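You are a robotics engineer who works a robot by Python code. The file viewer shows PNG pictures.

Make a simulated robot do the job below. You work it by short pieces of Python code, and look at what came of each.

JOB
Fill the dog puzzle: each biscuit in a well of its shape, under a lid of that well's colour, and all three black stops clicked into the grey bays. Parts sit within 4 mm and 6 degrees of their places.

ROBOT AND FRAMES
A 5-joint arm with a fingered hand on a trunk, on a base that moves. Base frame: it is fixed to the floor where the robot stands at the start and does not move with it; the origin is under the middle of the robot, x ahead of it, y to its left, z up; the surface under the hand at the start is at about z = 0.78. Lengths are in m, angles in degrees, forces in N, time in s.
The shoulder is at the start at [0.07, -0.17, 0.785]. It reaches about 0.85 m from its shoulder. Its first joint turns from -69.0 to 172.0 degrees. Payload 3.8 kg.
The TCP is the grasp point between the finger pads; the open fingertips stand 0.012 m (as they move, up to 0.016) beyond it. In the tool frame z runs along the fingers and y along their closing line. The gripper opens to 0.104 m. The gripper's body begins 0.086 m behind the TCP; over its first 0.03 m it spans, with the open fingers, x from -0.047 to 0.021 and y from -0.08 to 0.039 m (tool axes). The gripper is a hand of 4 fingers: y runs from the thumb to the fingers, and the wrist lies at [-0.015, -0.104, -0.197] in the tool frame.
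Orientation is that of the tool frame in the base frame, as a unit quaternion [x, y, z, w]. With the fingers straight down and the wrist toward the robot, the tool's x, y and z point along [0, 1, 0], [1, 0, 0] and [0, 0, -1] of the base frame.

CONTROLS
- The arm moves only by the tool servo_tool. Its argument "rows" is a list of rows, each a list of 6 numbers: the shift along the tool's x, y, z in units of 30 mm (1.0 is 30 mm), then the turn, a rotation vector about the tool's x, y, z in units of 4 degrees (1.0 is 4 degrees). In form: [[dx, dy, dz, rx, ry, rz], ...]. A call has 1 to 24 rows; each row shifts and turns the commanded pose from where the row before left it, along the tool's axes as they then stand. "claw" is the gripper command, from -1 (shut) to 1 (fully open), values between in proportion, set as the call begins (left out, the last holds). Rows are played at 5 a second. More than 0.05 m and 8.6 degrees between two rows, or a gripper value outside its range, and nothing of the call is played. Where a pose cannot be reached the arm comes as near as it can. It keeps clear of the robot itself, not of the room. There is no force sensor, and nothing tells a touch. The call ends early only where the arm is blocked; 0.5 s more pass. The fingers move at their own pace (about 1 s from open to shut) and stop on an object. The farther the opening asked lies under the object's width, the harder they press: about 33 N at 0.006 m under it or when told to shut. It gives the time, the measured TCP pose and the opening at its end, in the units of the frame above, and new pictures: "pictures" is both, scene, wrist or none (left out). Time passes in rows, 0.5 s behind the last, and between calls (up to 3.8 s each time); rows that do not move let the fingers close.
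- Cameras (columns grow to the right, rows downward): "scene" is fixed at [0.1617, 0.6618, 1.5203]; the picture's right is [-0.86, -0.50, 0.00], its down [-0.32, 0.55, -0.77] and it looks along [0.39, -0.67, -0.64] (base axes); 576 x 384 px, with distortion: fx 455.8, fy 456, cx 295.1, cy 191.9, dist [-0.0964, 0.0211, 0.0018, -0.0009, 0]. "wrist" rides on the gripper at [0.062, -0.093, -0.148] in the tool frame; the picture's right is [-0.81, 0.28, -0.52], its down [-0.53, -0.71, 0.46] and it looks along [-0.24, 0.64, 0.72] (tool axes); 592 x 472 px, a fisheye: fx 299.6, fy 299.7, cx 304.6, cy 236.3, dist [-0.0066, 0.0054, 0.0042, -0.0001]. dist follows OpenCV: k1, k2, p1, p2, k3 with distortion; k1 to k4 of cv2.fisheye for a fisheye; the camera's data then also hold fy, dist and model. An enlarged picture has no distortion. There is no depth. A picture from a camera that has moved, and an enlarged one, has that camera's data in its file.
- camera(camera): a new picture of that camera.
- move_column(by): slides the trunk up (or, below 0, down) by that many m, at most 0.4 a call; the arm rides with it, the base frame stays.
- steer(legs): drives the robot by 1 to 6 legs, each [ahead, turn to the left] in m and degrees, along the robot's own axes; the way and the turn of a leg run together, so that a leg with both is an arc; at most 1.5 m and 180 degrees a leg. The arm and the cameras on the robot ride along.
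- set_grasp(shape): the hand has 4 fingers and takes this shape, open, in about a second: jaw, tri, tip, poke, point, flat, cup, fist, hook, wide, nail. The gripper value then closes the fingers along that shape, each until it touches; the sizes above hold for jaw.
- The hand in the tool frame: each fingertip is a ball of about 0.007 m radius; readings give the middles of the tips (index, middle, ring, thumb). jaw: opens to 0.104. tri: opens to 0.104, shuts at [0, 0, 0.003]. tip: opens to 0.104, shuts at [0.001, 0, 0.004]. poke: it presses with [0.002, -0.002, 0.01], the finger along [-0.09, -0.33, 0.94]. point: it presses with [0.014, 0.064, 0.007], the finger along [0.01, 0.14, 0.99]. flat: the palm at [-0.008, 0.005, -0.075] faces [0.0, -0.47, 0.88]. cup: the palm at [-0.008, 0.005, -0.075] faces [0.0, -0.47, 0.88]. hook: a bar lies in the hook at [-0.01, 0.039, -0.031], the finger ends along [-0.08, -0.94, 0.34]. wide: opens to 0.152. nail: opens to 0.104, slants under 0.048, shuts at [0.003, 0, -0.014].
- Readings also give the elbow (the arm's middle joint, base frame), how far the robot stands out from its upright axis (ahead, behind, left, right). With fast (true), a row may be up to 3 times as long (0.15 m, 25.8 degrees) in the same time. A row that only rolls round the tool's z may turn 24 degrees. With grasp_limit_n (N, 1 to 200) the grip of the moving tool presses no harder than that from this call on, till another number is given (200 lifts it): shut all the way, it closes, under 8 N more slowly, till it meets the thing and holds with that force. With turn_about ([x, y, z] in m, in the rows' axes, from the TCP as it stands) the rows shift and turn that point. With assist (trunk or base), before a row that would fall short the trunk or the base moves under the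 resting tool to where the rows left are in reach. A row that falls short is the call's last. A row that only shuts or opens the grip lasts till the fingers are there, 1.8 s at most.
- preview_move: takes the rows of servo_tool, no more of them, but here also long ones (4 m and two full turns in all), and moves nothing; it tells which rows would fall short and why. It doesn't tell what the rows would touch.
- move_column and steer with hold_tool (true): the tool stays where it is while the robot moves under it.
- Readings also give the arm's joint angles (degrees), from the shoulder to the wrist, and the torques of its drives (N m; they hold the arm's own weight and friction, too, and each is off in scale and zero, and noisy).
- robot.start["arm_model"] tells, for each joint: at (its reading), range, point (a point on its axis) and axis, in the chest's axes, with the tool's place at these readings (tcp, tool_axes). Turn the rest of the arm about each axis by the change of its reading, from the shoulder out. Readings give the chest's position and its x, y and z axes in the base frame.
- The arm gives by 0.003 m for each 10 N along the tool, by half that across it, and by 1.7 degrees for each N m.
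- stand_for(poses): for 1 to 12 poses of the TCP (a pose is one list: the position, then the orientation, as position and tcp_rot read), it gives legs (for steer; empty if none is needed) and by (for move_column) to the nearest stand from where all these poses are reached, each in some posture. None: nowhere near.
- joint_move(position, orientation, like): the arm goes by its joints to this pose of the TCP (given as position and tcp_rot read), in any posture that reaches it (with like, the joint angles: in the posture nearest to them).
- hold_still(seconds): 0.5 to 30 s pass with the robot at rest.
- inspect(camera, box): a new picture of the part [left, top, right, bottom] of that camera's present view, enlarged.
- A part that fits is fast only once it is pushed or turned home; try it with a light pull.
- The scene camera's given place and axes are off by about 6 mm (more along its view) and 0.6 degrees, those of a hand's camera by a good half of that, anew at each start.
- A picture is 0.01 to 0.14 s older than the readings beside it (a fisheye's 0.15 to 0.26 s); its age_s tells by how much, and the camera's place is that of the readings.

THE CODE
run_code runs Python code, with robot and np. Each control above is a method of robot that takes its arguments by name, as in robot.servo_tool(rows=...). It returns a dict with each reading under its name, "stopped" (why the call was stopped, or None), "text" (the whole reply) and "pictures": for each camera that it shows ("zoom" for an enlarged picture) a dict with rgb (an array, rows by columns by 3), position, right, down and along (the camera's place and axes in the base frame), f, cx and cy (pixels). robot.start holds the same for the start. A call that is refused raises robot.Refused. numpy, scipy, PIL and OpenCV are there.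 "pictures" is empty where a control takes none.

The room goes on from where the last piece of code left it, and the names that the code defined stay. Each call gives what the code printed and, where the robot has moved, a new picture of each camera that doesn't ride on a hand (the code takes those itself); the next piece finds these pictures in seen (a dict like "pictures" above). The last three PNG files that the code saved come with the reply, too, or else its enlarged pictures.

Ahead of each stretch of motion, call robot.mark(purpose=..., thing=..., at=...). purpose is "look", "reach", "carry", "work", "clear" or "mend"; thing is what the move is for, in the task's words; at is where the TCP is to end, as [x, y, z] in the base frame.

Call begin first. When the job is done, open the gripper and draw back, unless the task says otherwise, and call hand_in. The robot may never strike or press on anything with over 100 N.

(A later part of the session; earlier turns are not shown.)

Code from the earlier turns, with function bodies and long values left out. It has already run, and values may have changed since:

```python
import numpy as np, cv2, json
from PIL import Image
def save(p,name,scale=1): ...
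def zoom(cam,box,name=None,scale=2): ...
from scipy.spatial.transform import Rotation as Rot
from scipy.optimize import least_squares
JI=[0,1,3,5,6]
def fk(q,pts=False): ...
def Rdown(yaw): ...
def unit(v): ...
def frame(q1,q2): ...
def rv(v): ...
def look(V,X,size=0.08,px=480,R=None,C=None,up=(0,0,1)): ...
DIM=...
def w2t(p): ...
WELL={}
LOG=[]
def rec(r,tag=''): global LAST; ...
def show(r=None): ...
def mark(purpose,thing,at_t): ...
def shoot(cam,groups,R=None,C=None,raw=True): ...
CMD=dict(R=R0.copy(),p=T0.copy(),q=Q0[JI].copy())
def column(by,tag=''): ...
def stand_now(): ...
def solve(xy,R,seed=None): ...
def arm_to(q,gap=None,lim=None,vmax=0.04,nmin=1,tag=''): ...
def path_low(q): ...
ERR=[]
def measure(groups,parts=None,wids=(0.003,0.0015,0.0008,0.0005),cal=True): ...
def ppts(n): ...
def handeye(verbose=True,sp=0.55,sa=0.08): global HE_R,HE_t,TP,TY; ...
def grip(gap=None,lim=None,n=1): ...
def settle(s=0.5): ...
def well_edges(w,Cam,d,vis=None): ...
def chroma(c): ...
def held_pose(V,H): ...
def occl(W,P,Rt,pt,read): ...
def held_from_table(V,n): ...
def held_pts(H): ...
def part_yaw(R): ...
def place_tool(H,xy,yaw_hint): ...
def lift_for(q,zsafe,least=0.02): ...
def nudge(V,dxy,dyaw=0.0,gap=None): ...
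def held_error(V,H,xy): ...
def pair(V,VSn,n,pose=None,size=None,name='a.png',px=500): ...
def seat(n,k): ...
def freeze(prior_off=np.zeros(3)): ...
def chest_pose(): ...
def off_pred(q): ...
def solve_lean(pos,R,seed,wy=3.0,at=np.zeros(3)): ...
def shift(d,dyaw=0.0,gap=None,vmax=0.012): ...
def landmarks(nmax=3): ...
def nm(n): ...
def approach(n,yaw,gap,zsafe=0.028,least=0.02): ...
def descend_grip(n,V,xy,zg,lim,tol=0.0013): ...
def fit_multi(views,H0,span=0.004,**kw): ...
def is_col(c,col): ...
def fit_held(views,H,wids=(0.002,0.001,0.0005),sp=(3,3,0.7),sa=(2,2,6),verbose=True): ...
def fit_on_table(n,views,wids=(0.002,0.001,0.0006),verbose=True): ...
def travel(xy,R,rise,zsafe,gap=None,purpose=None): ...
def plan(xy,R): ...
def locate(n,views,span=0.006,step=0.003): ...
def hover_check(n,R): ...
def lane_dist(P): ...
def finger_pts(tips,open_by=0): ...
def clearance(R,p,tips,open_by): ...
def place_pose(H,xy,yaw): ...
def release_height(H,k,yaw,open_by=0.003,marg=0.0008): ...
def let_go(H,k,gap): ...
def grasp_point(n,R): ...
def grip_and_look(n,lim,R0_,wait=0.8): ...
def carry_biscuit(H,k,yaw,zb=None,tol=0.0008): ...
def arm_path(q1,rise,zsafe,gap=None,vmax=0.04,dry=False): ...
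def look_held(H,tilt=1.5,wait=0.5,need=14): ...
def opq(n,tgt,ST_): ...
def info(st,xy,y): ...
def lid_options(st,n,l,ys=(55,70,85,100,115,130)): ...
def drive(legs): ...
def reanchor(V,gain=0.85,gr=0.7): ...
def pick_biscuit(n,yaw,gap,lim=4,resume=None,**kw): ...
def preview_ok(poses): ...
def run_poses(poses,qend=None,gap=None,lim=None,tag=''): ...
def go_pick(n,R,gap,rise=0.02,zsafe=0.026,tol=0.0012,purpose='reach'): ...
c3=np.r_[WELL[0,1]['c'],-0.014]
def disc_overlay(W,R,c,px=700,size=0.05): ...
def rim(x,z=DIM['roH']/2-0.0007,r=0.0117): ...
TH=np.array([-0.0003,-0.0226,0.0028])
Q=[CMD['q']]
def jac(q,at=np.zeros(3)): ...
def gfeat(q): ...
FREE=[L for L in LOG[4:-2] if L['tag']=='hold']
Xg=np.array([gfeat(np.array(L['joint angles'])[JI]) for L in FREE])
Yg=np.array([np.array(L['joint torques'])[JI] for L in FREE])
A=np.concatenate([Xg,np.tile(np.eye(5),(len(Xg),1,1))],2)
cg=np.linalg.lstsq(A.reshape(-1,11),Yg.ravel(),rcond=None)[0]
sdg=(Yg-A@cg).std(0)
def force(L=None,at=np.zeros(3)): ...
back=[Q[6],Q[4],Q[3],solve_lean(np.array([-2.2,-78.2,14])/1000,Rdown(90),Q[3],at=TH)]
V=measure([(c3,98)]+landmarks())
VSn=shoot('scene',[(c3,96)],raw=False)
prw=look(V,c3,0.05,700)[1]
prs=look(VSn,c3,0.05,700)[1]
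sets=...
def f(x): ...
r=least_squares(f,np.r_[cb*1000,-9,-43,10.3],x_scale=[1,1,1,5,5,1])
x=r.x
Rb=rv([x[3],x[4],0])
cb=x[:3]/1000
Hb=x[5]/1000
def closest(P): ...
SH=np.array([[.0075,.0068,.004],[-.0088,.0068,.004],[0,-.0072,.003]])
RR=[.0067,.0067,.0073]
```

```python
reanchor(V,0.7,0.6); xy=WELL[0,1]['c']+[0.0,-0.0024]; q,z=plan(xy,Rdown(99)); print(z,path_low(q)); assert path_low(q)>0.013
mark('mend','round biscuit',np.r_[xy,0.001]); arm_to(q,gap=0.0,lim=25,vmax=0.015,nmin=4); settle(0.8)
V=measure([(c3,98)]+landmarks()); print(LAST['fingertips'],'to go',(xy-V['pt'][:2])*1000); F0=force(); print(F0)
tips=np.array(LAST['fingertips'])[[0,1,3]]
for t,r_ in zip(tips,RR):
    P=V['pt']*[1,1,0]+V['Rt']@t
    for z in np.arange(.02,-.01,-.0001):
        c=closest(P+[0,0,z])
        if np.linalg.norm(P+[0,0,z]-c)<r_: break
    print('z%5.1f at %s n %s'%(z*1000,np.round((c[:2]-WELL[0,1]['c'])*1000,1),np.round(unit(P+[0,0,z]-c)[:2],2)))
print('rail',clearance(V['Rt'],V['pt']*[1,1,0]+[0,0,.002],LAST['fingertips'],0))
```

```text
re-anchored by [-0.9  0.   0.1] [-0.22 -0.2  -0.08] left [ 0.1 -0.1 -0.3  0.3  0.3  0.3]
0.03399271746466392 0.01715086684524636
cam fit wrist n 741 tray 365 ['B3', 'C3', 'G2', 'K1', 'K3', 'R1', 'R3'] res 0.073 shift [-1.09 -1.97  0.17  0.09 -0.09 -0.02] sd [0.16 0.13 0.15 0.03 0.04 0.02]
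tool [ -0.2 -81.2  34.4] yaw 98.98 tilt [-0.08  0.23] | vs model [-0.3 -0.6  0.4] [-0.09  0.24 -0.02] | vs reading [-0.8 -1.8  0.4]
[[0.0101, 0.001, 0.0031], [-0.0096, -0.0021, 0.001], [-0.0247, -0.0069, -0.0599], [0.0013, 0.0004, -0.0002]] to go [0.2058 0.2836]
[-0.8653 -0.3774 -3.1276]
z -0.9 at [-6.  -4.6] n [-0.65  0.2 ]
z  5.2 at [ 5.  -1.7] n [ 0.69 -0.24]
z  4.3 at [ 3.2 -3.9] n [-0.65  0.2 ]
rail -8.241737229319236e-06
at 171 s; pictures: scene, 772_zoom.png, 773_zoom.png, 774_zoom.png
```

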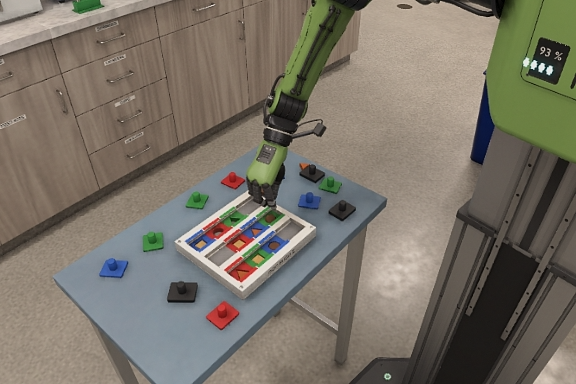

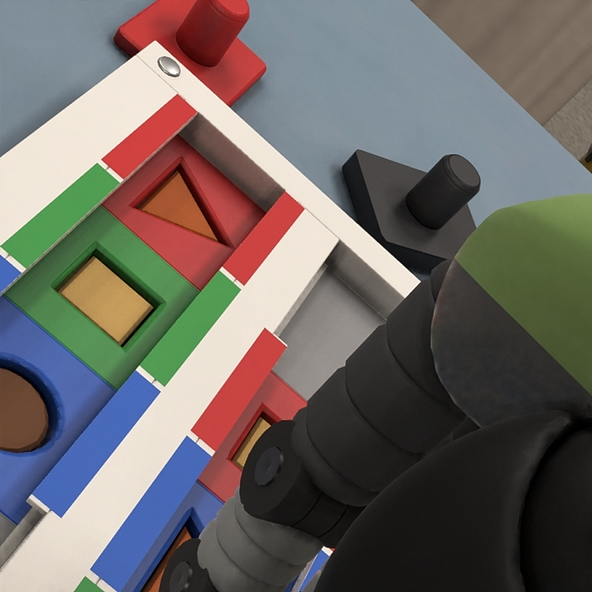

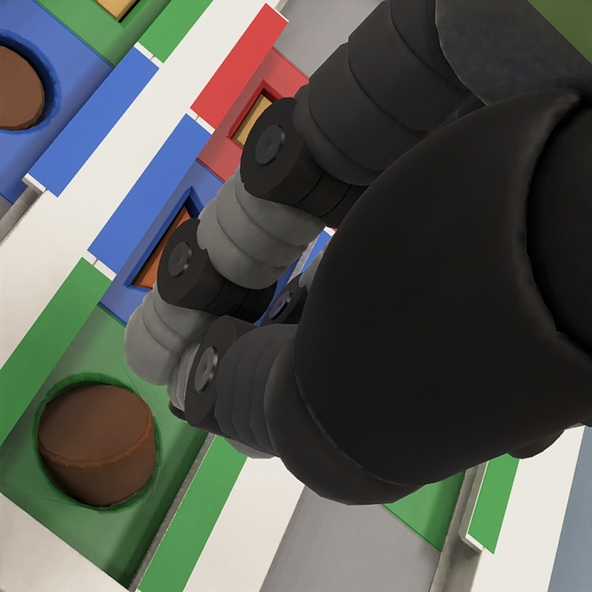

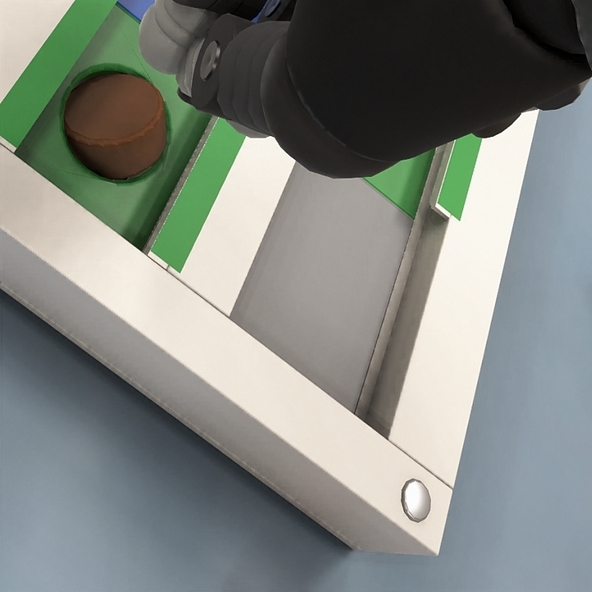

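```python
def press_look(by):
    column(by); settle(); V=measure([(c3,98)]+landmarks(),cal=False); ERR.pop(); VSn=shoot('scene',[(c3,96)],raw=False)
    print('force',np.round(force()-F0,1),'tips',np.round((np.array(LAST['fingertips'])[[0,1,3]]@V['Rt'].T+V['pt']-np.r_[WELL[0,1]['c'],0])*1000,1).tolist())
    Image.fromarray(np.hstack([disc_overlay(W,Rb,cb) for W in(V,VSn)])).save('a.png'); return V,VSn
V,VSn=press_look(-0.002-V['pt'][2])
```

```text
cam fit wrist n 651 tray 364 ['B3', 'C3', 'G2', 'K1', 'K3', 'R1', 'R3'] res 0.074 shift [-0.6  -0.59 -0.71  0.08 -0.22  0.06] sd [0.15 0.12 0.16 0.03 0.04 0.02]
tool [ -1.4 -79.9  -0.1] yaw 99.07 tilt [0.27 0.05] | vs model [-1.4  0.7  2.4] [0.26 0.05 0.07] | vs reading [-0.2 -0.3 -0.4]
force [-1.  -0.4 17.2] tips [[-9.3, -0.3, -4.2], [10.0, -7.1, 3.7], [-2.6, 6.4, 3.0]]
at 173 s; pictures: scene, a.png
```

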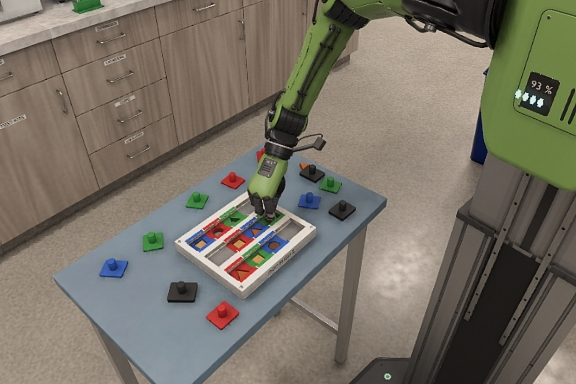

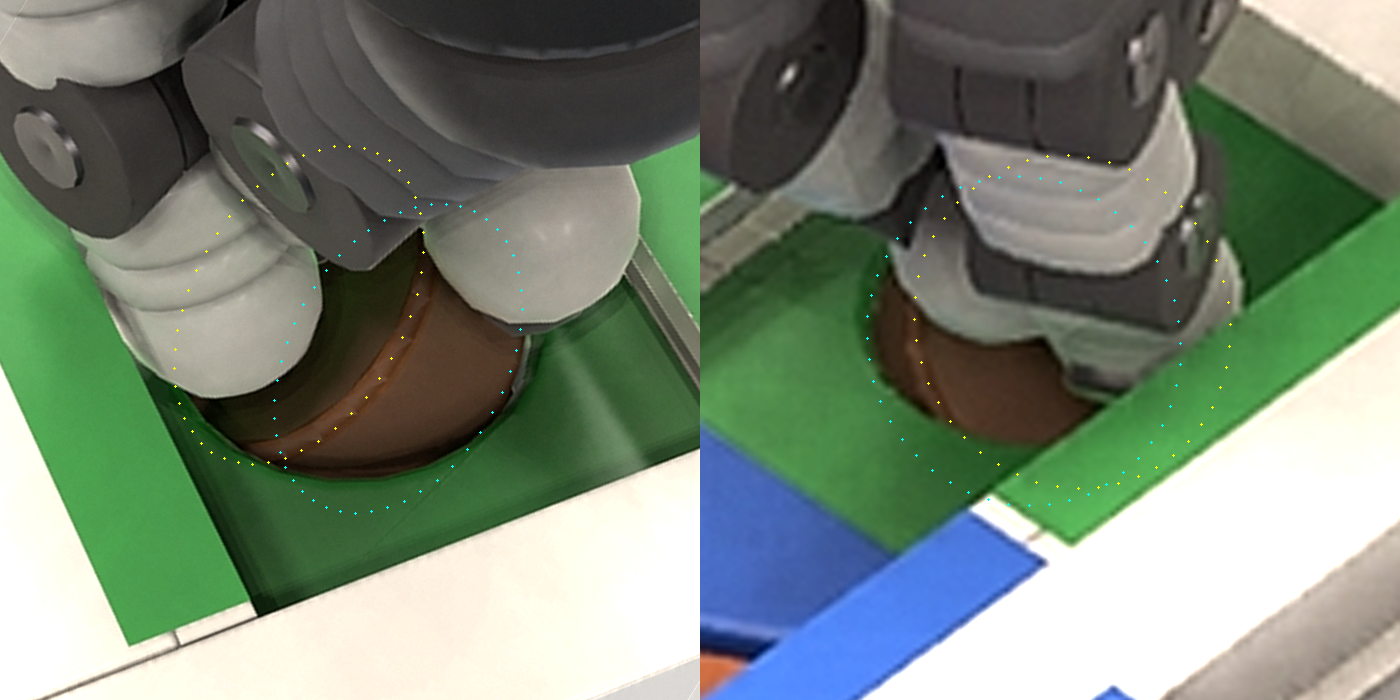

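```python
column(0.024); rec(robot.set_grasp(shape='tip'),'shape'); settle()
V=measure([(c3,98)]+landmarks()); VSn=shoot('scene',[(c3,96)],raw=False)
Image.fromarray(np.hstack([disc_overlay(W,Rb,cb) for W in(V,VSn)])).save('a.png')
```

```text
cam fit wrist n 699 tray 354 ['B3', 'C3', 'G2', 'K1', 'K3', 'R1', 'R3'] res 0.080 shift [-1.21 -0.45 -0.86 -0.01 -0.14 -0.05] sd [0.16 0.12 0.15 0.03 0.04 0.02]
tool [  0.3 -81.2  21.5] yaw 98.95 tilt [-0.06  0.2 ] | vs model [ 0.2 -0.5 -0. ] [-0.07  0.2  -0.04] | vs reading [-0.7 -0.5 -0.8]
at 176 s; pictures: scene, a.png
```

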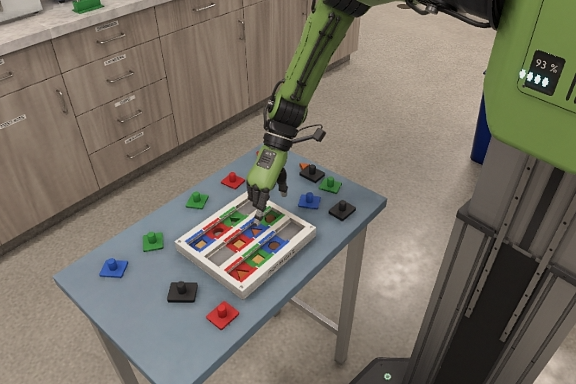

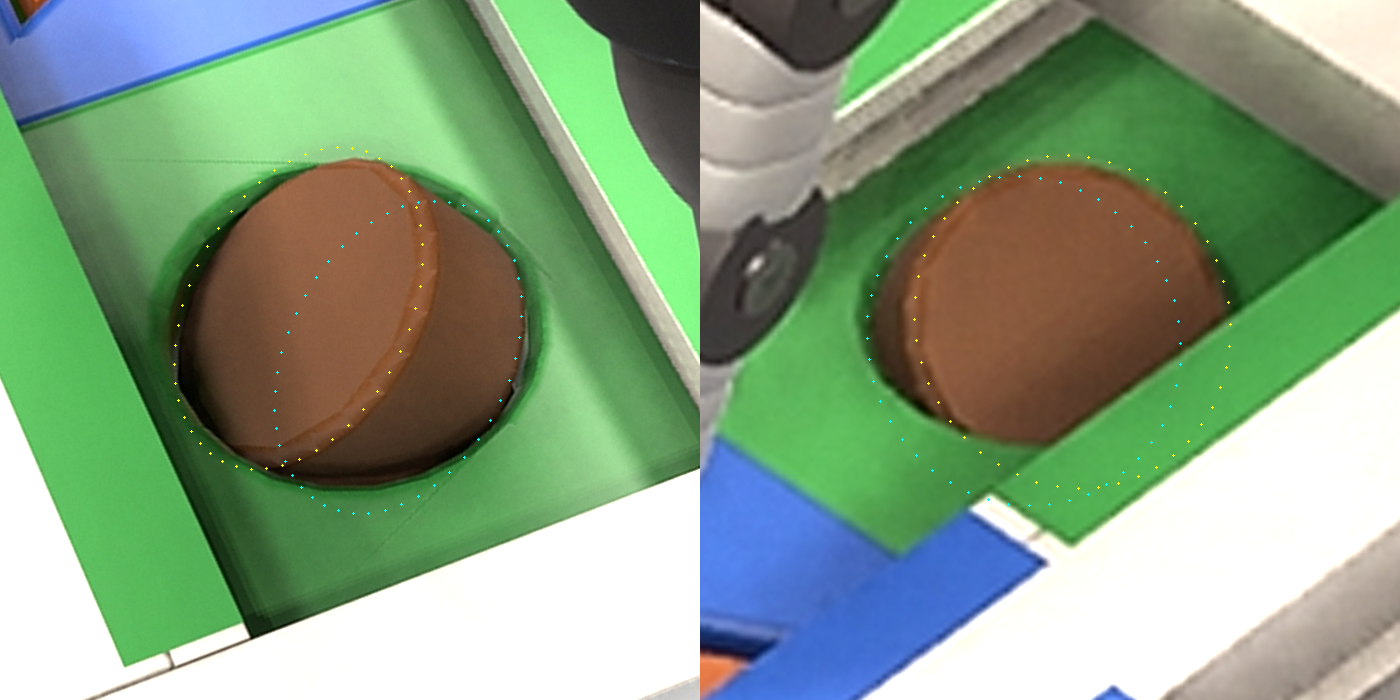

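```python
def refit_disc(sets):
    global Rb,cb
    def f(x):
        rr=dict(top=(Hb/2-.0008,.0119),bot=(-Hb/2,.0119)); rr['in']=(Hb/2,.0111)
        return np.array([np.linalg.norm(pr(rim(x,*rr[k]))-u,axis=1).min() for pr,k,us in sets for u in np.array(us,float)])
    r=least_squares(f,np.r_[cb*1000,np.degrees(Rot.from_matrix(Rb).as_rotvec())[:2]],x_scale=[1,1,1,5,5]); x=r.x
    Rb=rv([x[3],x[4],0]); cb=x[:3]/1000; print('res',np.median(r.fun),'normal',Rb[:,2],'tilt',np.degrees(np.arccos(Rb[2,2])),'centre',(cb-np.r_[WELL[0,1]['c'],0])*1000)
    P=rim(x,Hb/2-.0003,.0116); Pb=rim(x,-Hb/2,.0119); print('lowest',Pb[:,2].min()); return P[P[:,2].argmax()]
prw=look(V,c3,0.05,700)[1]; prs=look(VSn,c3,0.05,700)[1]
ridge=refit_disc([(prw,'top',[(400,170),(428,205),(440,255),(432,315),(408,372),(370,422),(320,455)]),(prw,'in',[(380,170),(412,225),(417,285),(398,345),(360,400),(310,436)]),(prw,'bot',[(500,237),(521,290),(522,340)]),
  (prs,'top',[(240,215),(207,270),(203,330),(222,400),(490,228)]),(prs,'bot',[(185,250),(172,310),(185,370)])]); print('ridge',(ridge-np.r_[WELL[0,1]['c'],0])*1000)
reanchor(V,0.6,0.5); xy=ridge[:2]+[-0.0003,0.0006]; q,z=plan(xy,Rdown(91)); print(z,path_low(q))
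if z<0.014: column(0.016-z)
q,z=plan(xy,Rdown(91)); arm_to(q,gap=0.0,lim=200,vmax=0.012,nmin=4); settle(0.8)
V=measure([(c3,98)]+landmarks()); print(LAST['fingertips'],'to go',(xy-V['pt'][:2])*1000); F0=force(); print(F0)
for t,r_ in zip(np.array(LAST['fingertips'])[[0,3]],(.0067,.0073)):
    P=V['pt']*[1,1,0]+V['Rt']@t
    for z in np.arange(.02,-.01,-.0001):
        c=closest(P+[0,0,z])
        if np.linalg.norm(P+[0,0,z]-c)<r_: break
    print('z%5.1f at %s n %s'%(z*1000,np.round((c[:2]-WELL[0,1]['c'])*1000,1),np.round(unit(P+[0,0,z]-c)[:2],2)))
save(V['tiles'][1],'a.png')
```

```text
res 2.9887919121675552 normal [-0.6044  0.231   0.7625] tilt 40.31621723559453 centre [ -0.0695   0.0834 -12.3584]
lowest -0.0241634291613448
ridge [ 5.1114 -1.9208 -0.9761]
re-anchored by [-0.9 -1.   0.4] [ 0.19  0.09 -0.04] left [-0.  0.  0. -0. -0. -0.]
0.004551925540486089 0.004408534398186448
cam fit wrist n 730 tray 370 ['B3', 'C3', 'G2', 'K1', 'K3', 'R1', 'R3'] res 0.069 shift [-1.13 -1.33 -0.89  0.03 -0.1   0.  ] sd [0.15 0.11 0.14 0.03 0.04 0.02]
tool [  4.1 -80.2  16.4] yaw 91.10 tilt [0.12 0.13] | vs model [-0.3 -0.8  0.5] [0.12 0.14 0.1 ] | vs reading [-0.9 -1.3 -0.7]
[[0.0, 0.055, 0.0039], [-0.0089, -0.004, -0.0462], [-0.0247, -0.007, -0.0547], [0.0005, -0.0311, 0.0032]] to go [0.6943 0.3534]
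[-0.9307  0.1415 -4.6054]
z -9.9 at [-1.1 12.8] n [0.1  0.99]
z -9.9 at [  2.3 -12.7] n [ 0.09 -1.  ]
at 182 s; pictures: scene, a.png
```

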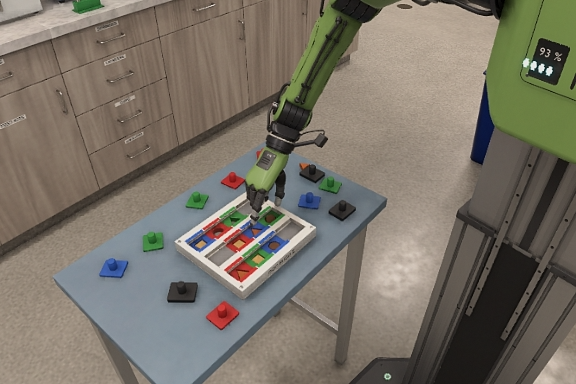

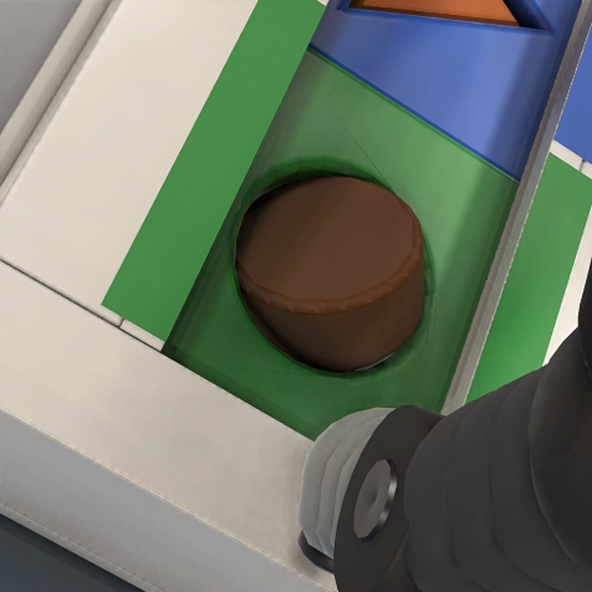

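```python
for L in LOG[-8:]: print(L['tag'],L['t'],L['position'],L['finger_gap'],L['fingertips'],{k:v for k,v in L.items() if k not in LOG[0] and k not in('cmd',)})
save(V['tiles'][0],'a.png',2); zoom('scene',[215,150,323,222],'b.png')
```

```text
172.3 [0.596, 0.0294, 0.8099] 0.0002 [[0.0077, 0.0023, 0.0041], [-0.0103, -0.0075, -0.0038], [-0.0259, -0.0043, -0.0662], [-0.0002, 0.0063, -0.0028]] {'by': np.float64(-0.036398536103012774)}
hold 172.8 [0.5961, 0.0292, 0.8097] 0.0002 [[0.0077, 0.0023, 0.0041], [-0.0103, -0.0075, -0.0038], [-0.0259, -0.0043, -0.0662], [0.0, 0.0079, -0.0031]] {}
 173.8 [0.5984, 0.0278, 0.8314] 0.0002 [[0.0081, 0.002, 0.0025], [-0.0103, -0.0075, -0.0038], [-0.0259, -0.0043, -0.0662], [-0.0005, 0.007, -0.0022]] {'by': 0.024}
shape 174.7 [0.598, 0.0277, 0.8318] 0.0954 [[0.0025, 0.0531, 0.0042], [-0.0086, -0.0056, -0.0455], [-0.025, -0.0068, -0.0558], [-0.0016, -0.0547, 0.0033]] {}
hold 175.2 [0.5981, 0.0278, 0.8317] 0.0948 [[-0.0002, 0.0529, 0.0037], [-0.0089, -0.004, -0.0462], [-0.0247, -0.007, -0.0547], [-0.0002, -0.0602, 0.0025]] {}
 179.1 [0.5972, 0.028, 0.8431] 0.0948 [[-0.0002, 0.0529, 0.0037], [-0.0089, -0.004, -0.0462], [-0.0247, -0.007, -0.0547], [-0.0002, -0.0602, 0.0025]] {'by': np.float64(0.011448074459513912)}
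 180.4 [0.6022, 0.0287, 0.8264] 0.0787 [[-0.0002, 0.0529, 0.0037], [-0.0089, -0.004, -0.0462], [-0.0247, -0.007, -0.0547], [0.0004, -0.0379, 0.0033]] {"joints allow a turn about the tool's z of": [0.0, 0.0]}
hold 181.2 [0.6023, 0.0288, 0.8265] 0.0746 [[0.0, 0.055, 0.0039], [-0.0089, -0.004, -0.0462], [-0.0247, -0.007, -0.0547], [0.0005, -0.0311, 0.0032]] {}
at 184 s; pictures: a.png, b.png
```

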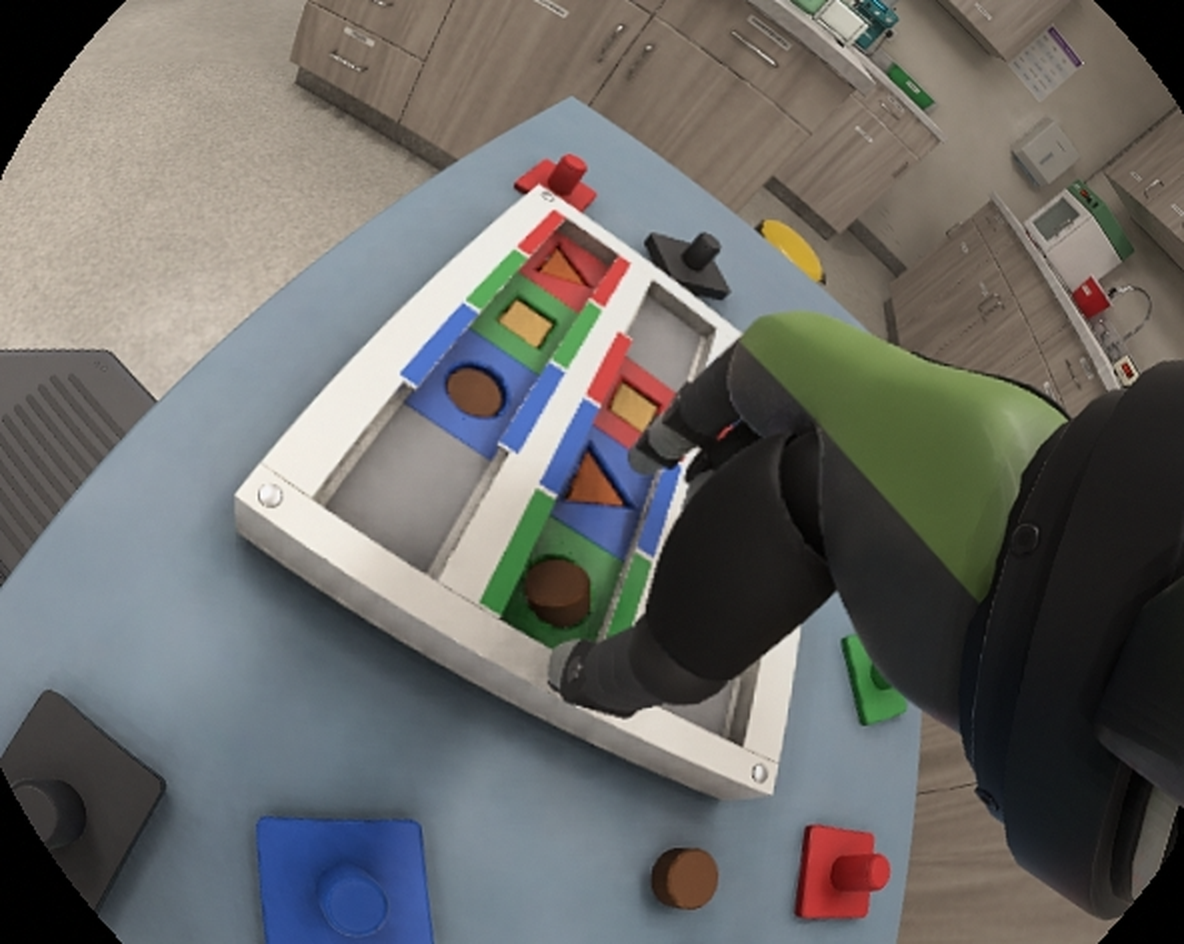

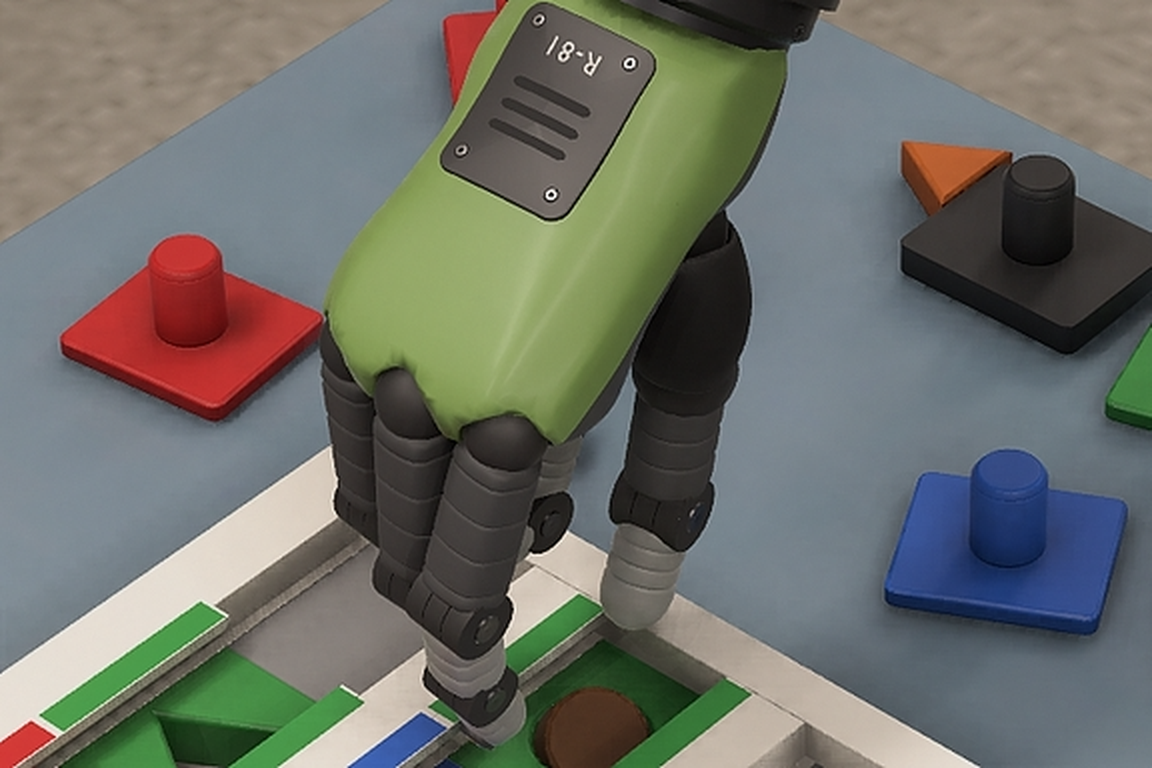

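```python
import inspect as _i
r=robot.camera(camera='wrist')
print(r['text'])
```

```text
taken
at 184 s; pictures: none, as the robot has not moved
```

```python
r=robot.hold_still(seconds=0.5); rec(r,'hold'); print(r['text'])
V=measure([(c3,98)]+landmarks(),cal=False); ERR.pop(); VSn=shoot('scene',[(c3,96)],raw=False)
print('force',np.round(force()-F0,1),'tips',np.round((np.array(LAST['fingertips'])@V['Rt'].T+V['pt']-np.r_[WELL[0,1]['c'],0])*1000,1).tolist())
Image.fromarray(np.hstack([disc_overlay(W,Rb,cb) for W in(V,VSn)])).save('a.png')
r=robot.camera(camera='wrist'); Image.fromarray(r['pictures']['wrist']['rgb']).resize((1184,944),Image.LANCZOS).save('b.png')
```

```text
t: 184.8
position: [0.6023, 0.0288, 0.8265]
tcp_rot: [0.071, 0.998, 0.001, -0.002]
finger_gap: 0.0
shape: tip
fingertips: [[0.003, 0.005, 0.0041], [-0.0091, -0.0041, -0.0482], [-0.0247, -0.007, -0.0547], [0.0002, -0.0052, 0.0026]]
joint angles: [-57.2, 51.7, 0.0, 73.7, 0.0, 22.7, 45.3]
joint torques: [-5.23, 6.3, 0.7, 1.09, -0.28, 0.32, 0.28]
elbow: [0.4938, -0.1375, 1.2816]
trunk travel left (down, up): [-0.873, 0.067]
robot x, y, heading: [0.1023, 0.0751, 73.8]
stands out: [0.272, 0.272, 0.309, 0.575]
chest position: [0.1045, 0.0696, 1.4198]
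chest axes: [[0.2771, 0.9608, 0.0], [-0.9608, 0.2771, 0.0003], [0.0003, -0.0001, 1.0]]
cam fit wrist n 730 tray 370 ['B3', 'C3', 'G2', 'K1', 'K3', 'R1', 'R3'] res 0.073 shift [-1.14 -1.35 -0.88  0.02 -0.11  0.01] sd [0.15 0.11 0.15 0.03 0.04 0.02]
tool [  4.1 -80.3  16.4] yaw 91.10 tilt [0.12 0.13] | vs model [-0.3 -0.8  0.5] [0.11 0.13 0.1 ] | vs reading [-0.9 -1.3 -0.7]
force [-0.2 -0.2  1.7] tips [[1.0, 3.3, 12.3], [13.4, -5.7, 64.5], [29.1, -8.3, 71.0], [4.0, -6.9, 13.8]]
at 185 s; pictures: scene, a.png, b.png
```

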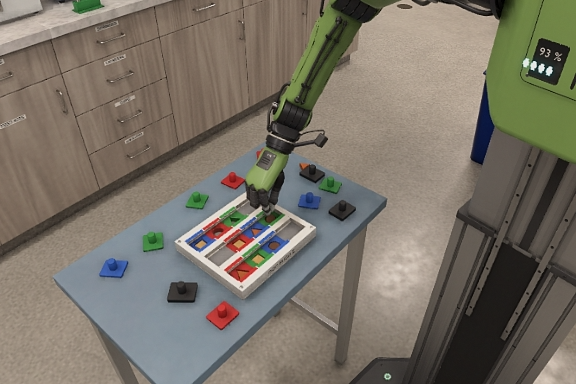

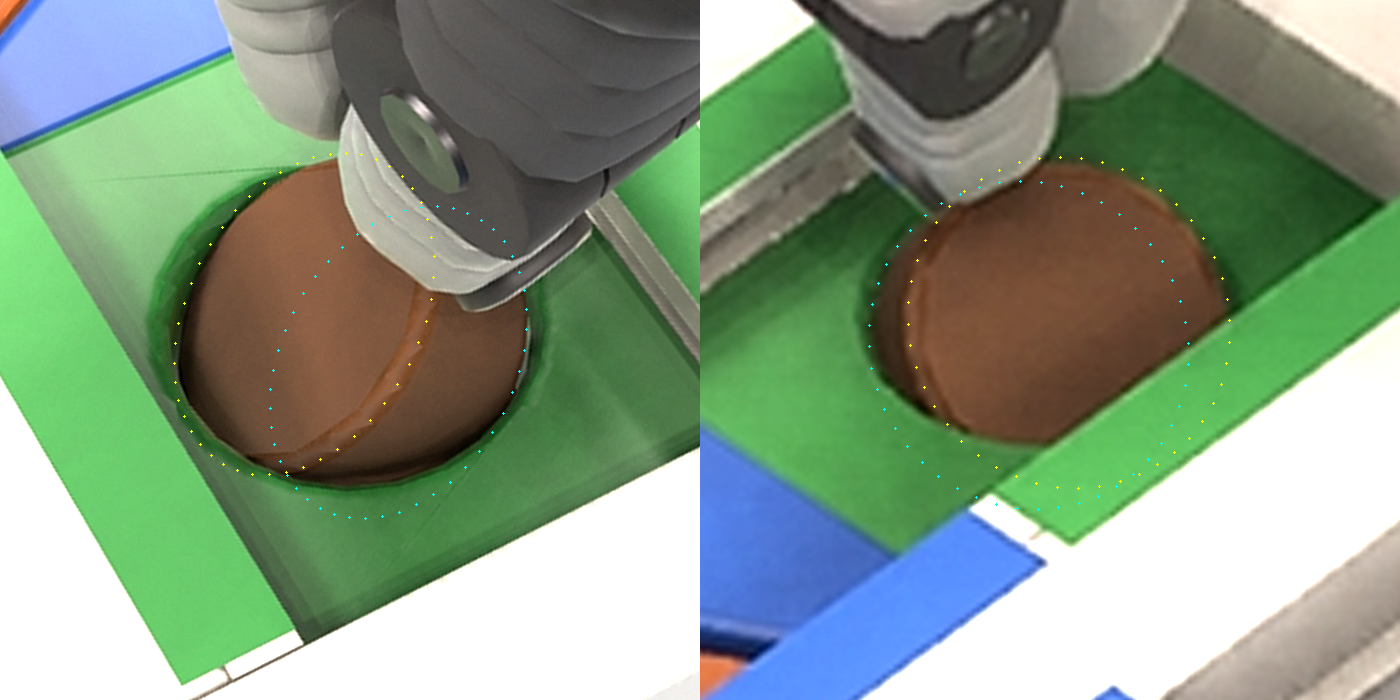

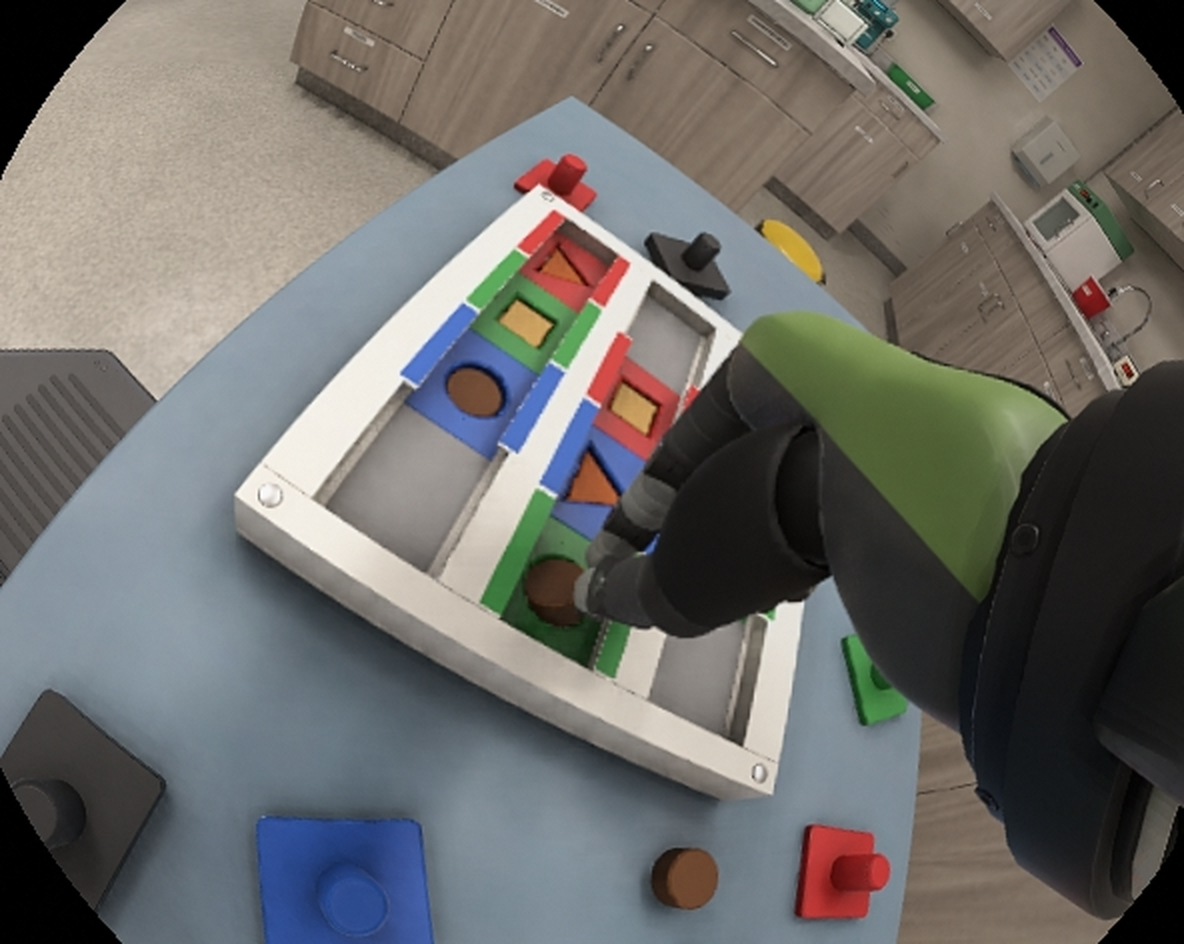

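```python
mark('mend','round biscuit tilted in its well',np.r_[WELL[0,1]['c']+[0.0065,-0.002],-0.005])
shift(np.array([0.003,-0.0003,0]))
V,VSn=press_look(-0.013)
```

```text
cam fit wrist n 691 tray 370 ['B3', 'C3', 'G2', 'K1', 'K3', 'R1', 'R3'] res 0.075 shift [-0.94  0.01 -0.57 -0.01 -0.26 -0.09] sd [0.15 0.11 0.16 0.03 0.04 0.02]
tool [  7.2 -79.8   3.5] yaw 90.99 tilt [ 0.2  -0.01] | vs model [-0.2 -0.1  0.6] [0.1  0.17 0.01] | vs reading [-0.1 -0.1 -0.3]
force [ 0.2 -0.   2.6] tips [[2.9, -15.3, 9.1], [16.1, 0.8, 56.1], [12.3, 13.0, 9.2]]
at 187 s; pictures: scene, a.png
```

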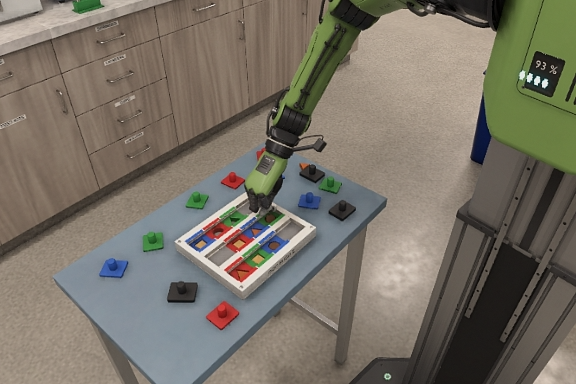

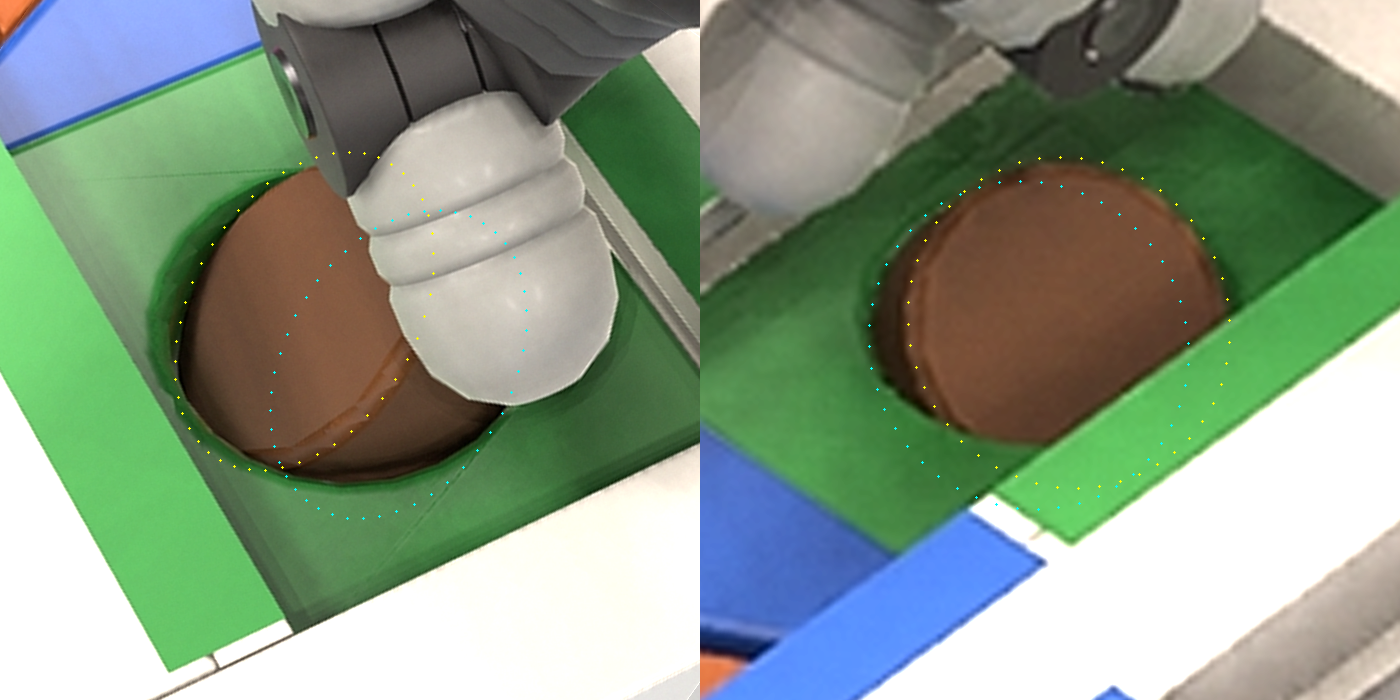

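```python
for L in LOG[-34:]:
    print(L['t'],L['tag'],L.get('shape'),np.round(w2t(L['position'])*1000,1),L['finger_gap'],(np.array(L['fingertips'])*1000).round(1).tolist(),np.round(force(L),1))
```

```text
150.6 hold tri [174.8  52.1 -16.3] 0.0306 [[8.8, 23.3, 4.7], [-9.1, 22.8, 3.9], [-24.4, -6.3, -55.6], [-0.3, -24.3, 2.8]] [ 0.2  0.  -0.6]
151.1  tri [177.6  51.8 -15.7] 0.0306 [[8.8, 23.3, 4.7], [-9.1, 22.8, 3.9], [-24.4, -6.3, -55.6], [-0.3, -24.3, 2.8]] [-0.6  0.4  0.1]
151.6 hold tri [177.7  51.8 -15.7] 0.0306 [[8.8, 23.3, 4.7], [-9.1, 22.8, 3.9], [-24.4, -6.3, -55.6], [-0.3, -24.3, 2.8]] [-0.4 -0.2  1.4]
152.7 grip tri [178.1  51.6 -15.6] 0.015 [[8.8, 13.6, 4.5], [-8.7, 15.2, 4.2], [-25.1, -7.3, -57.8], [-0.1, -17.9, 2.9]] [-0.1 -0.2  2.5]
153.5 hold tri [177.9  51.6 -15.7] 0.0149 [[8.1, 14.4, 4.0], [-8.7, 15.2, 4.2], [-25.3, -6.5, -62.2], [-0.1, -17.9, 2.9]] [0.6 0.  0.3]
155.8  tri [178.8  52.1 150. ] 0.0149 [[8.1, 14.4, 4.0], [-8.7, 15.2, 4.2], [-25.3, -6.5, -62.2], [-0.1, -17.9, 2.9]] [ 0.5  1.3 -2.6]
158.0  tri [ -0.4 -82.9  31.6] 0.0171 [[8.8, 13.3, 4.3], [-8.7, 15.2, 4.2], [-25.3, -6.5, -62.2], [-1.2, -18.4, 3.3]] [ 0.   0.9 -5.8]
158.5 hold tri [ -0.4 -82.8  32. ] 0.0171 [[8.8, 13.3, 4.3], [-8.7, 15.2, 4.2], [-25.3, -6.5, -62.2], [-1.2, -18.4, 3.3]] [-1.3  0.3 -5.6]
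159.1  tri [  0.1 -78.4  30.8] 0.0171 [[8.8, 13.3, 4.3], [-8.7, 15.2, 4.2], [-25.3, -6.5, -62.2], [-1.2, -18.4, 3.3]] [-0.5 -0.1 -2.6]
160.1  tri [  0.6 -78.8  10.5] 0.0171 [[8.8, 13.3, 4.3], [-8.7, 15.2, 4.2], [-25.3, -6.5, -62.2], [-1.2, -18.4, 3.3]] [-1.4 -1.  -0.1]
160.6 hold tri [  0.8 -78.7  10.4] 0.0171 [[8.8, 13.3, 4.3], [-8.7, 15.2, 4.2], [-25.3, -6.5, -62.2], [-1.2, -18.4, 3.3]] [-0.6  0.3 -4.4]
161.7  tri [ -2.6 -79.1  11.7] 0.0171 [[8.8, 13.3, 4.3], [-8.7, 15.2, 4.2], [-25.3, -6.5, -62.2], [-1.2, -18.4, 3.3]] [-0.2  1.2 -5.7]
162.2 hold tri [ -2.7 -79.3  11.8] 0.0171 [[8.8, 13.3, 4.3], [-8.7, 15.2, 4.2], [-25.3, -6.5, -62.2], [-1.2, -18.4, 3.3]] [-0.7  0.3 -4.2]
163.7 grip tri [ -2.8 -79.2  11.8] 0.0271 [[9.1, 21.4, 3.4], [-9.0, 20.9, 4.1], [-25.2, -7.1, -55.8], [-1.6, -22.7, 2.6]] [-0.6  0.4 -3.7]
164.2 hold tri [ -2.8 -79.2  11.8] 0.0271 [[9.1, 21.4, 3.4], [-9.0, 20.9, 4.1], [-24.9, -7.0, -55.4], [-1.6, -22.7, 2.6]] [-0.6  0.7 -4. ]
164.7 hold tri [ -2.8 -79.2  11.8] 0.0271 [[9.1, 21.4, 3.4], [-9.0, 20.9, 4.1], [-24.9, -7.0, -55.4], [-1.6, -22.7, 2.6]] [-0.6  0.4 -3.9]
166.7  tri [  0.6 -53.1   4.4] 0.0228 [[9.1, 21.4, 3.4], [-9.0, 20.9, 4.1], [-24.9, -7.0, -55.4], [1.6, -13.4, 1.9]] [-5.3  0.4 11.8]
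167.2 hold tri [  0.6 -51.1   4.8] 0.0221 [[9.1, 21.4, 3.4], [-9.0, 20.9, 4.1], [-24.9, -7.0, -55.4], [1.1, -14.2, 3.4]] [-4.8  3.7  8.8]
168.6  tri [ -1.7 -55.1  17.5] 0.0269 [[9.1, 21.4, 3.4], [-9.0, 20.9, 4.1], [-24.9, -7.0, -55.4], [0.3, -22.0, 3.0]] [-1.2 -0.6 -1.7]
169.1 hold tri [ -1.6 -55.1  17.5] 0.027 [[9.1, 21.4, 3.4], [-9.0, 20.9, 4.1], [-24.9, -7.0, -55.4], [-0.5, -20.7, 3.3]] [-1.   0.1 -3.5]
170.4  tri [  1.  -79.2  33.6] 0.0002 [[8.2, 2.8, 4.0], [-9.0, 3.0, 3.7], [-24.9, -7.0, -55.4], [-0.1, -7.9, 3.0]] [-0.7  1.5 -7.6]
171.2 hold tri [  0.6 -79.5  34. ] 0.0002 [[10.1, 1.0, 3.1], [-9.6, -2.1, 1.0], [-24.7, -6.9, -59.9], [1.3, 0.4, -0.2]] [-0.9 -0.4 -3.1]
172.3  tri [ -1.3 -79.4   0.5] 0.0002 [[7.7, 2.3, 4.1], [-10.3, -7.5, -3.8], [-25.9, -4.3, -66.2], [-0.2, 6.3, -2.8]] [-2.9 -2.3 19.6]
172.8 hold tri [ -1.2 -79.6   0.3] 0.0002 [[7.7, 2.3, 4.1], [-10.3, -7.5, -3.8], [-25.9, -4.3, -66.2], [0.0, 7.9, -3.1]] [-1.9 -0.8 14.1]
173.8  tri [  1.3 -80.6  22. ] 0.0002 [[8.1, 2.0, 2.5], [-10.3, -7.5, -3.8], [-25.9, -4.3, -66.2], [-0.5, 7.0, -2.2]] [-1.   1.  -7.2]
174.7 shape tip [  0.9 -80.8  22.4] 0.0954 [[2.5, 53.1, 4.2], [-8.6, -5.6, -45.5], [-25.0, -6.8, -55.8], [-1.6, -54.7, 3.3]] [-0.8 -0.1 -2.9]
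175.2 hold tip [  1.  -80.6  22.3] 0.0948 [[-0.2, 52.9, 3.7], [-8.9, -4.0, -46.2], [-24.7, -7.0, -54.7], [-0.2, -60.2, 2.5]] [-0.6  0.1 -3.5]
179.1  tip [  0.1 -80.6  33.7] 0.0948 [[-0.2, 52.9, 3.7], [-8.9, -4.0, -46.2], [-24.7, -7.0, -54.7], [-0.2, -60.2, 2.5]] [-0.9  1.3 -7.8]
180.4  tip [  4.9 -79.1  17. ] 0.0787 [[-0.2, 52.9, 3.7], [-8.9, -4.0, -46.2], [-24.7, -7.0, -54.7], [0.4, -37.9, 3.3]] [-1.3 -0.8 -1.9]
181.2 hold tip [  5.  -79.   17.1] 0.0746 [[0.0, 55.0, 3.9], [-8.9, -4.0, -46.2], [-24.7, -7.0, -54.7], [0.5, -31.1, 3.2]] [-0.9  0.1 -4.6]
184.8 hold tip [  5.  -79.   17.1] 0.0 [[3.0, 5.0, 4.1], [-9.1, -4.1, -48.2], [-24.7, -7.0, -54.7], [0.2, -5.2, 2.6]] [-1.2 -0.1 -2.9]
185.5  tip [  7.3 -79.2  16.4] 0.0 [[4.7, -13.3, -4.5], [-9.6, 1.1, -51.9], [-24.8, -6.6, -62.1], [-5.9, 11.9, -5.4]] [-1.7 -0.5 -3.8]
186.2  tip [  7.8 -79.6   2.6] 0.0 [[4.7, -13.3, -4.5], [-8.9, 2.1, -52.6], [-24.5, -4.0, -65.9], [-6.2, 12.6, -5.1]] [-0.5  1.5 -7.4]
186.7 hold tip [  7.3 -79.7   3.8] 0.0 [[4.6, -14.0, -5.7], [-8.9, 2.1, -52.6], [-24.5, -4.0, -65.9], [-5.3, 14.2, -5.7]] [-0.7  0.1 -2. ]
at 187 s; pictures: none, as the robot has not moved
```

```python
st=stand_now(); print(st, CMD['q'])
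wc=np.r_[WELL[0,1]['c'],0]; u_=unit(np.array([-Rb[0,2],-Rb[1,2],0])); print(u_)
for y in (90,105,120,135,145): print(info(st,wc[:2],y))
fd=unit(np.array([-.09,-.33,.94]))
for ang in (20,27):
  d=u_*np.sin(np.radians(ang))+np.array([0,0,-np.cos(np.radians(ang))])
  for y in (90,105,120,135,145):
    R0=Rdown(y); a=R0@fd; ax=np.cross(a,d); R=Rot.from_rotvec(unit(ax)*np.arcsin(np.linalg.norm(ax))).as_matrix()@R0
    try:
        q,z=solve(wc[:2],R,seed=CMD['q']); print(ang,y,'lean %.1f'%np.degrees(np.arccos(-R[2,2])),np.round(q),'z %.3f'%z)
    except Exception as e: print(ang,y,e)
```

```text
[-0.4926 -0.118  83.1443] [-56.7863  51.5566  73.0839  22.7581  45.0265]
[ 0.9341 -0.3571  0.    ]
  90.0 q=[-57, 50, 74, 21, 45] g=0.599 grad=0.4 m=9
 105.0 q=[-63, 59, 77, 28, 40] g=0.566 grad=0.3 m=3
 120.0 q=[-69, 67, 79, 35, 34] g=0.540 grad=0.3 m=-3
 135.0 q=[-74, 74, 79, 40, 27] g=0.519 grad=0.3 m=-8
 145.0 q=[-77, 79, 79, 43, 21] g=0.509 grad=0.3 m=-11
20 90 lean 16.9 [-40.  36.  50.  40.  19.] z -0.059
20 105 lean 12.3 [-55.  49.  69.  35.  23.] z 0.006
20 120 ('limits', array([-65.0781,  61.1613,  75.6966,  37.1456,  23.8332]))
20 135 ('limits', array([-72.6617,  72.4943,  78.3828,  40.9793,  23.1221]))
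20 145 ('limits', array([-77.2488,  79.6868,  78.9801,  43.6871,  21.7984]))
27 90 lean 20.4 [-36.  33.  46.  37.  10.] z -0.084
27 105 lean 15.6 [-55.  47.  71.  27.  16.] z -0.010
27 120 ('limits', array([-65.3077,  60.3806,  80.4306,  26.4199,  19.5674]))
27 135 ('limits', array([-73.4037,  72.7217,  83.6535,  29.2654,  20.9952]))
27 145 ('limits', array([-78.156 ,  80.4502,  84.2584,  31.7315,  21.0396]))
at 187 s; pictures: none, as the robot has not moved
```

```python
ang=20; dP=u_*np.sin(np.radians(ang))+np.array([0,0,-np.cos(np.radians(ang))])
R0=Rdown(105); a=R0@fd; ax=np.cross(a,dP); RP=Rot.from_rotvec(unit(ax)*np.arcsin(np.linalg.norm(ax))).as_matrix()@R0
nb=Rb[:,2]; e1=unit(u_-nb*(u_@nb))
contact=ridge-0.002*e1; ball=contact+0.007*nb; print('ball goal',(ball-wc)*1000)
mark('mend','round biscuit tilted in its well',ball+0.003*dP)
column(0.020)
r=rec(robot.set_grasp(shape='poke'),'shape'); print(r['fingertips'],r['finger_gap'])
tipP=np.array([0.0026,0.0003,0.0034])
zb=0.022; xy=(ball-dP*0.004)[:2]-(RP@tipP)[:2]
q,z=plan(xy,RP); print(q,z); assert z>0.018
arm_to(q); settle()
V=measure([(c3,98)]+landmarks(),cal=False); VSn=shoot('scene',[(c3,96)],raw=False)
print(LAST['fingertips']); print('force',np.round(force()-F0,1),'tips',np.round((np.array(LAST['fingertips'])@V['Rt'].T+V['pt']-wc)*1000,1).tolist())
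Image.fromarray(np.hstack([disc_overlay(W,Rb,cb,size=0.09) for W in(V,VSn)])).save('a.png')
Image.fromarray(V['tiles'][0]['rgb']).resize((1184,944),Image.LANCZOS).save('b.png')
```

```text
ball goal [-0.5435  0.2408  3.0672]
[[0.0017, 0.0046, 0.0048], [-0.0089, -0.0024, -0.0418], [-0.0248, -0.0076, -0.0507], [0.0106, -0.0004, -0.0372]] 0.0
[-55.4108  49.0365  68.7321  35.0386  22.6895] 0.02692636527036105
Traceback (most recent call last):
  File "code106", line 12, in <module>
    arm_to(q); settle()
    ~~~~~~^^^
  File "code33", line 43, in arm_to
    return run_poses([fk(u) for u in QS],q,gap,lim,tag)
  File "code83", line 6, in run_poses
    ok,why=preview_ok(poses); assert ok,why
                                     ^^
AssertionError: row 1, 2, 3, 4, 5 (row 1: the arm can't take that pose from this posture; short by 0.001 m and 106.0 degrees; no clear posture reaches the last pose from here; with assist the robot looks for a place from which the rows are in reach)
at 189 s; pictures: scene
```

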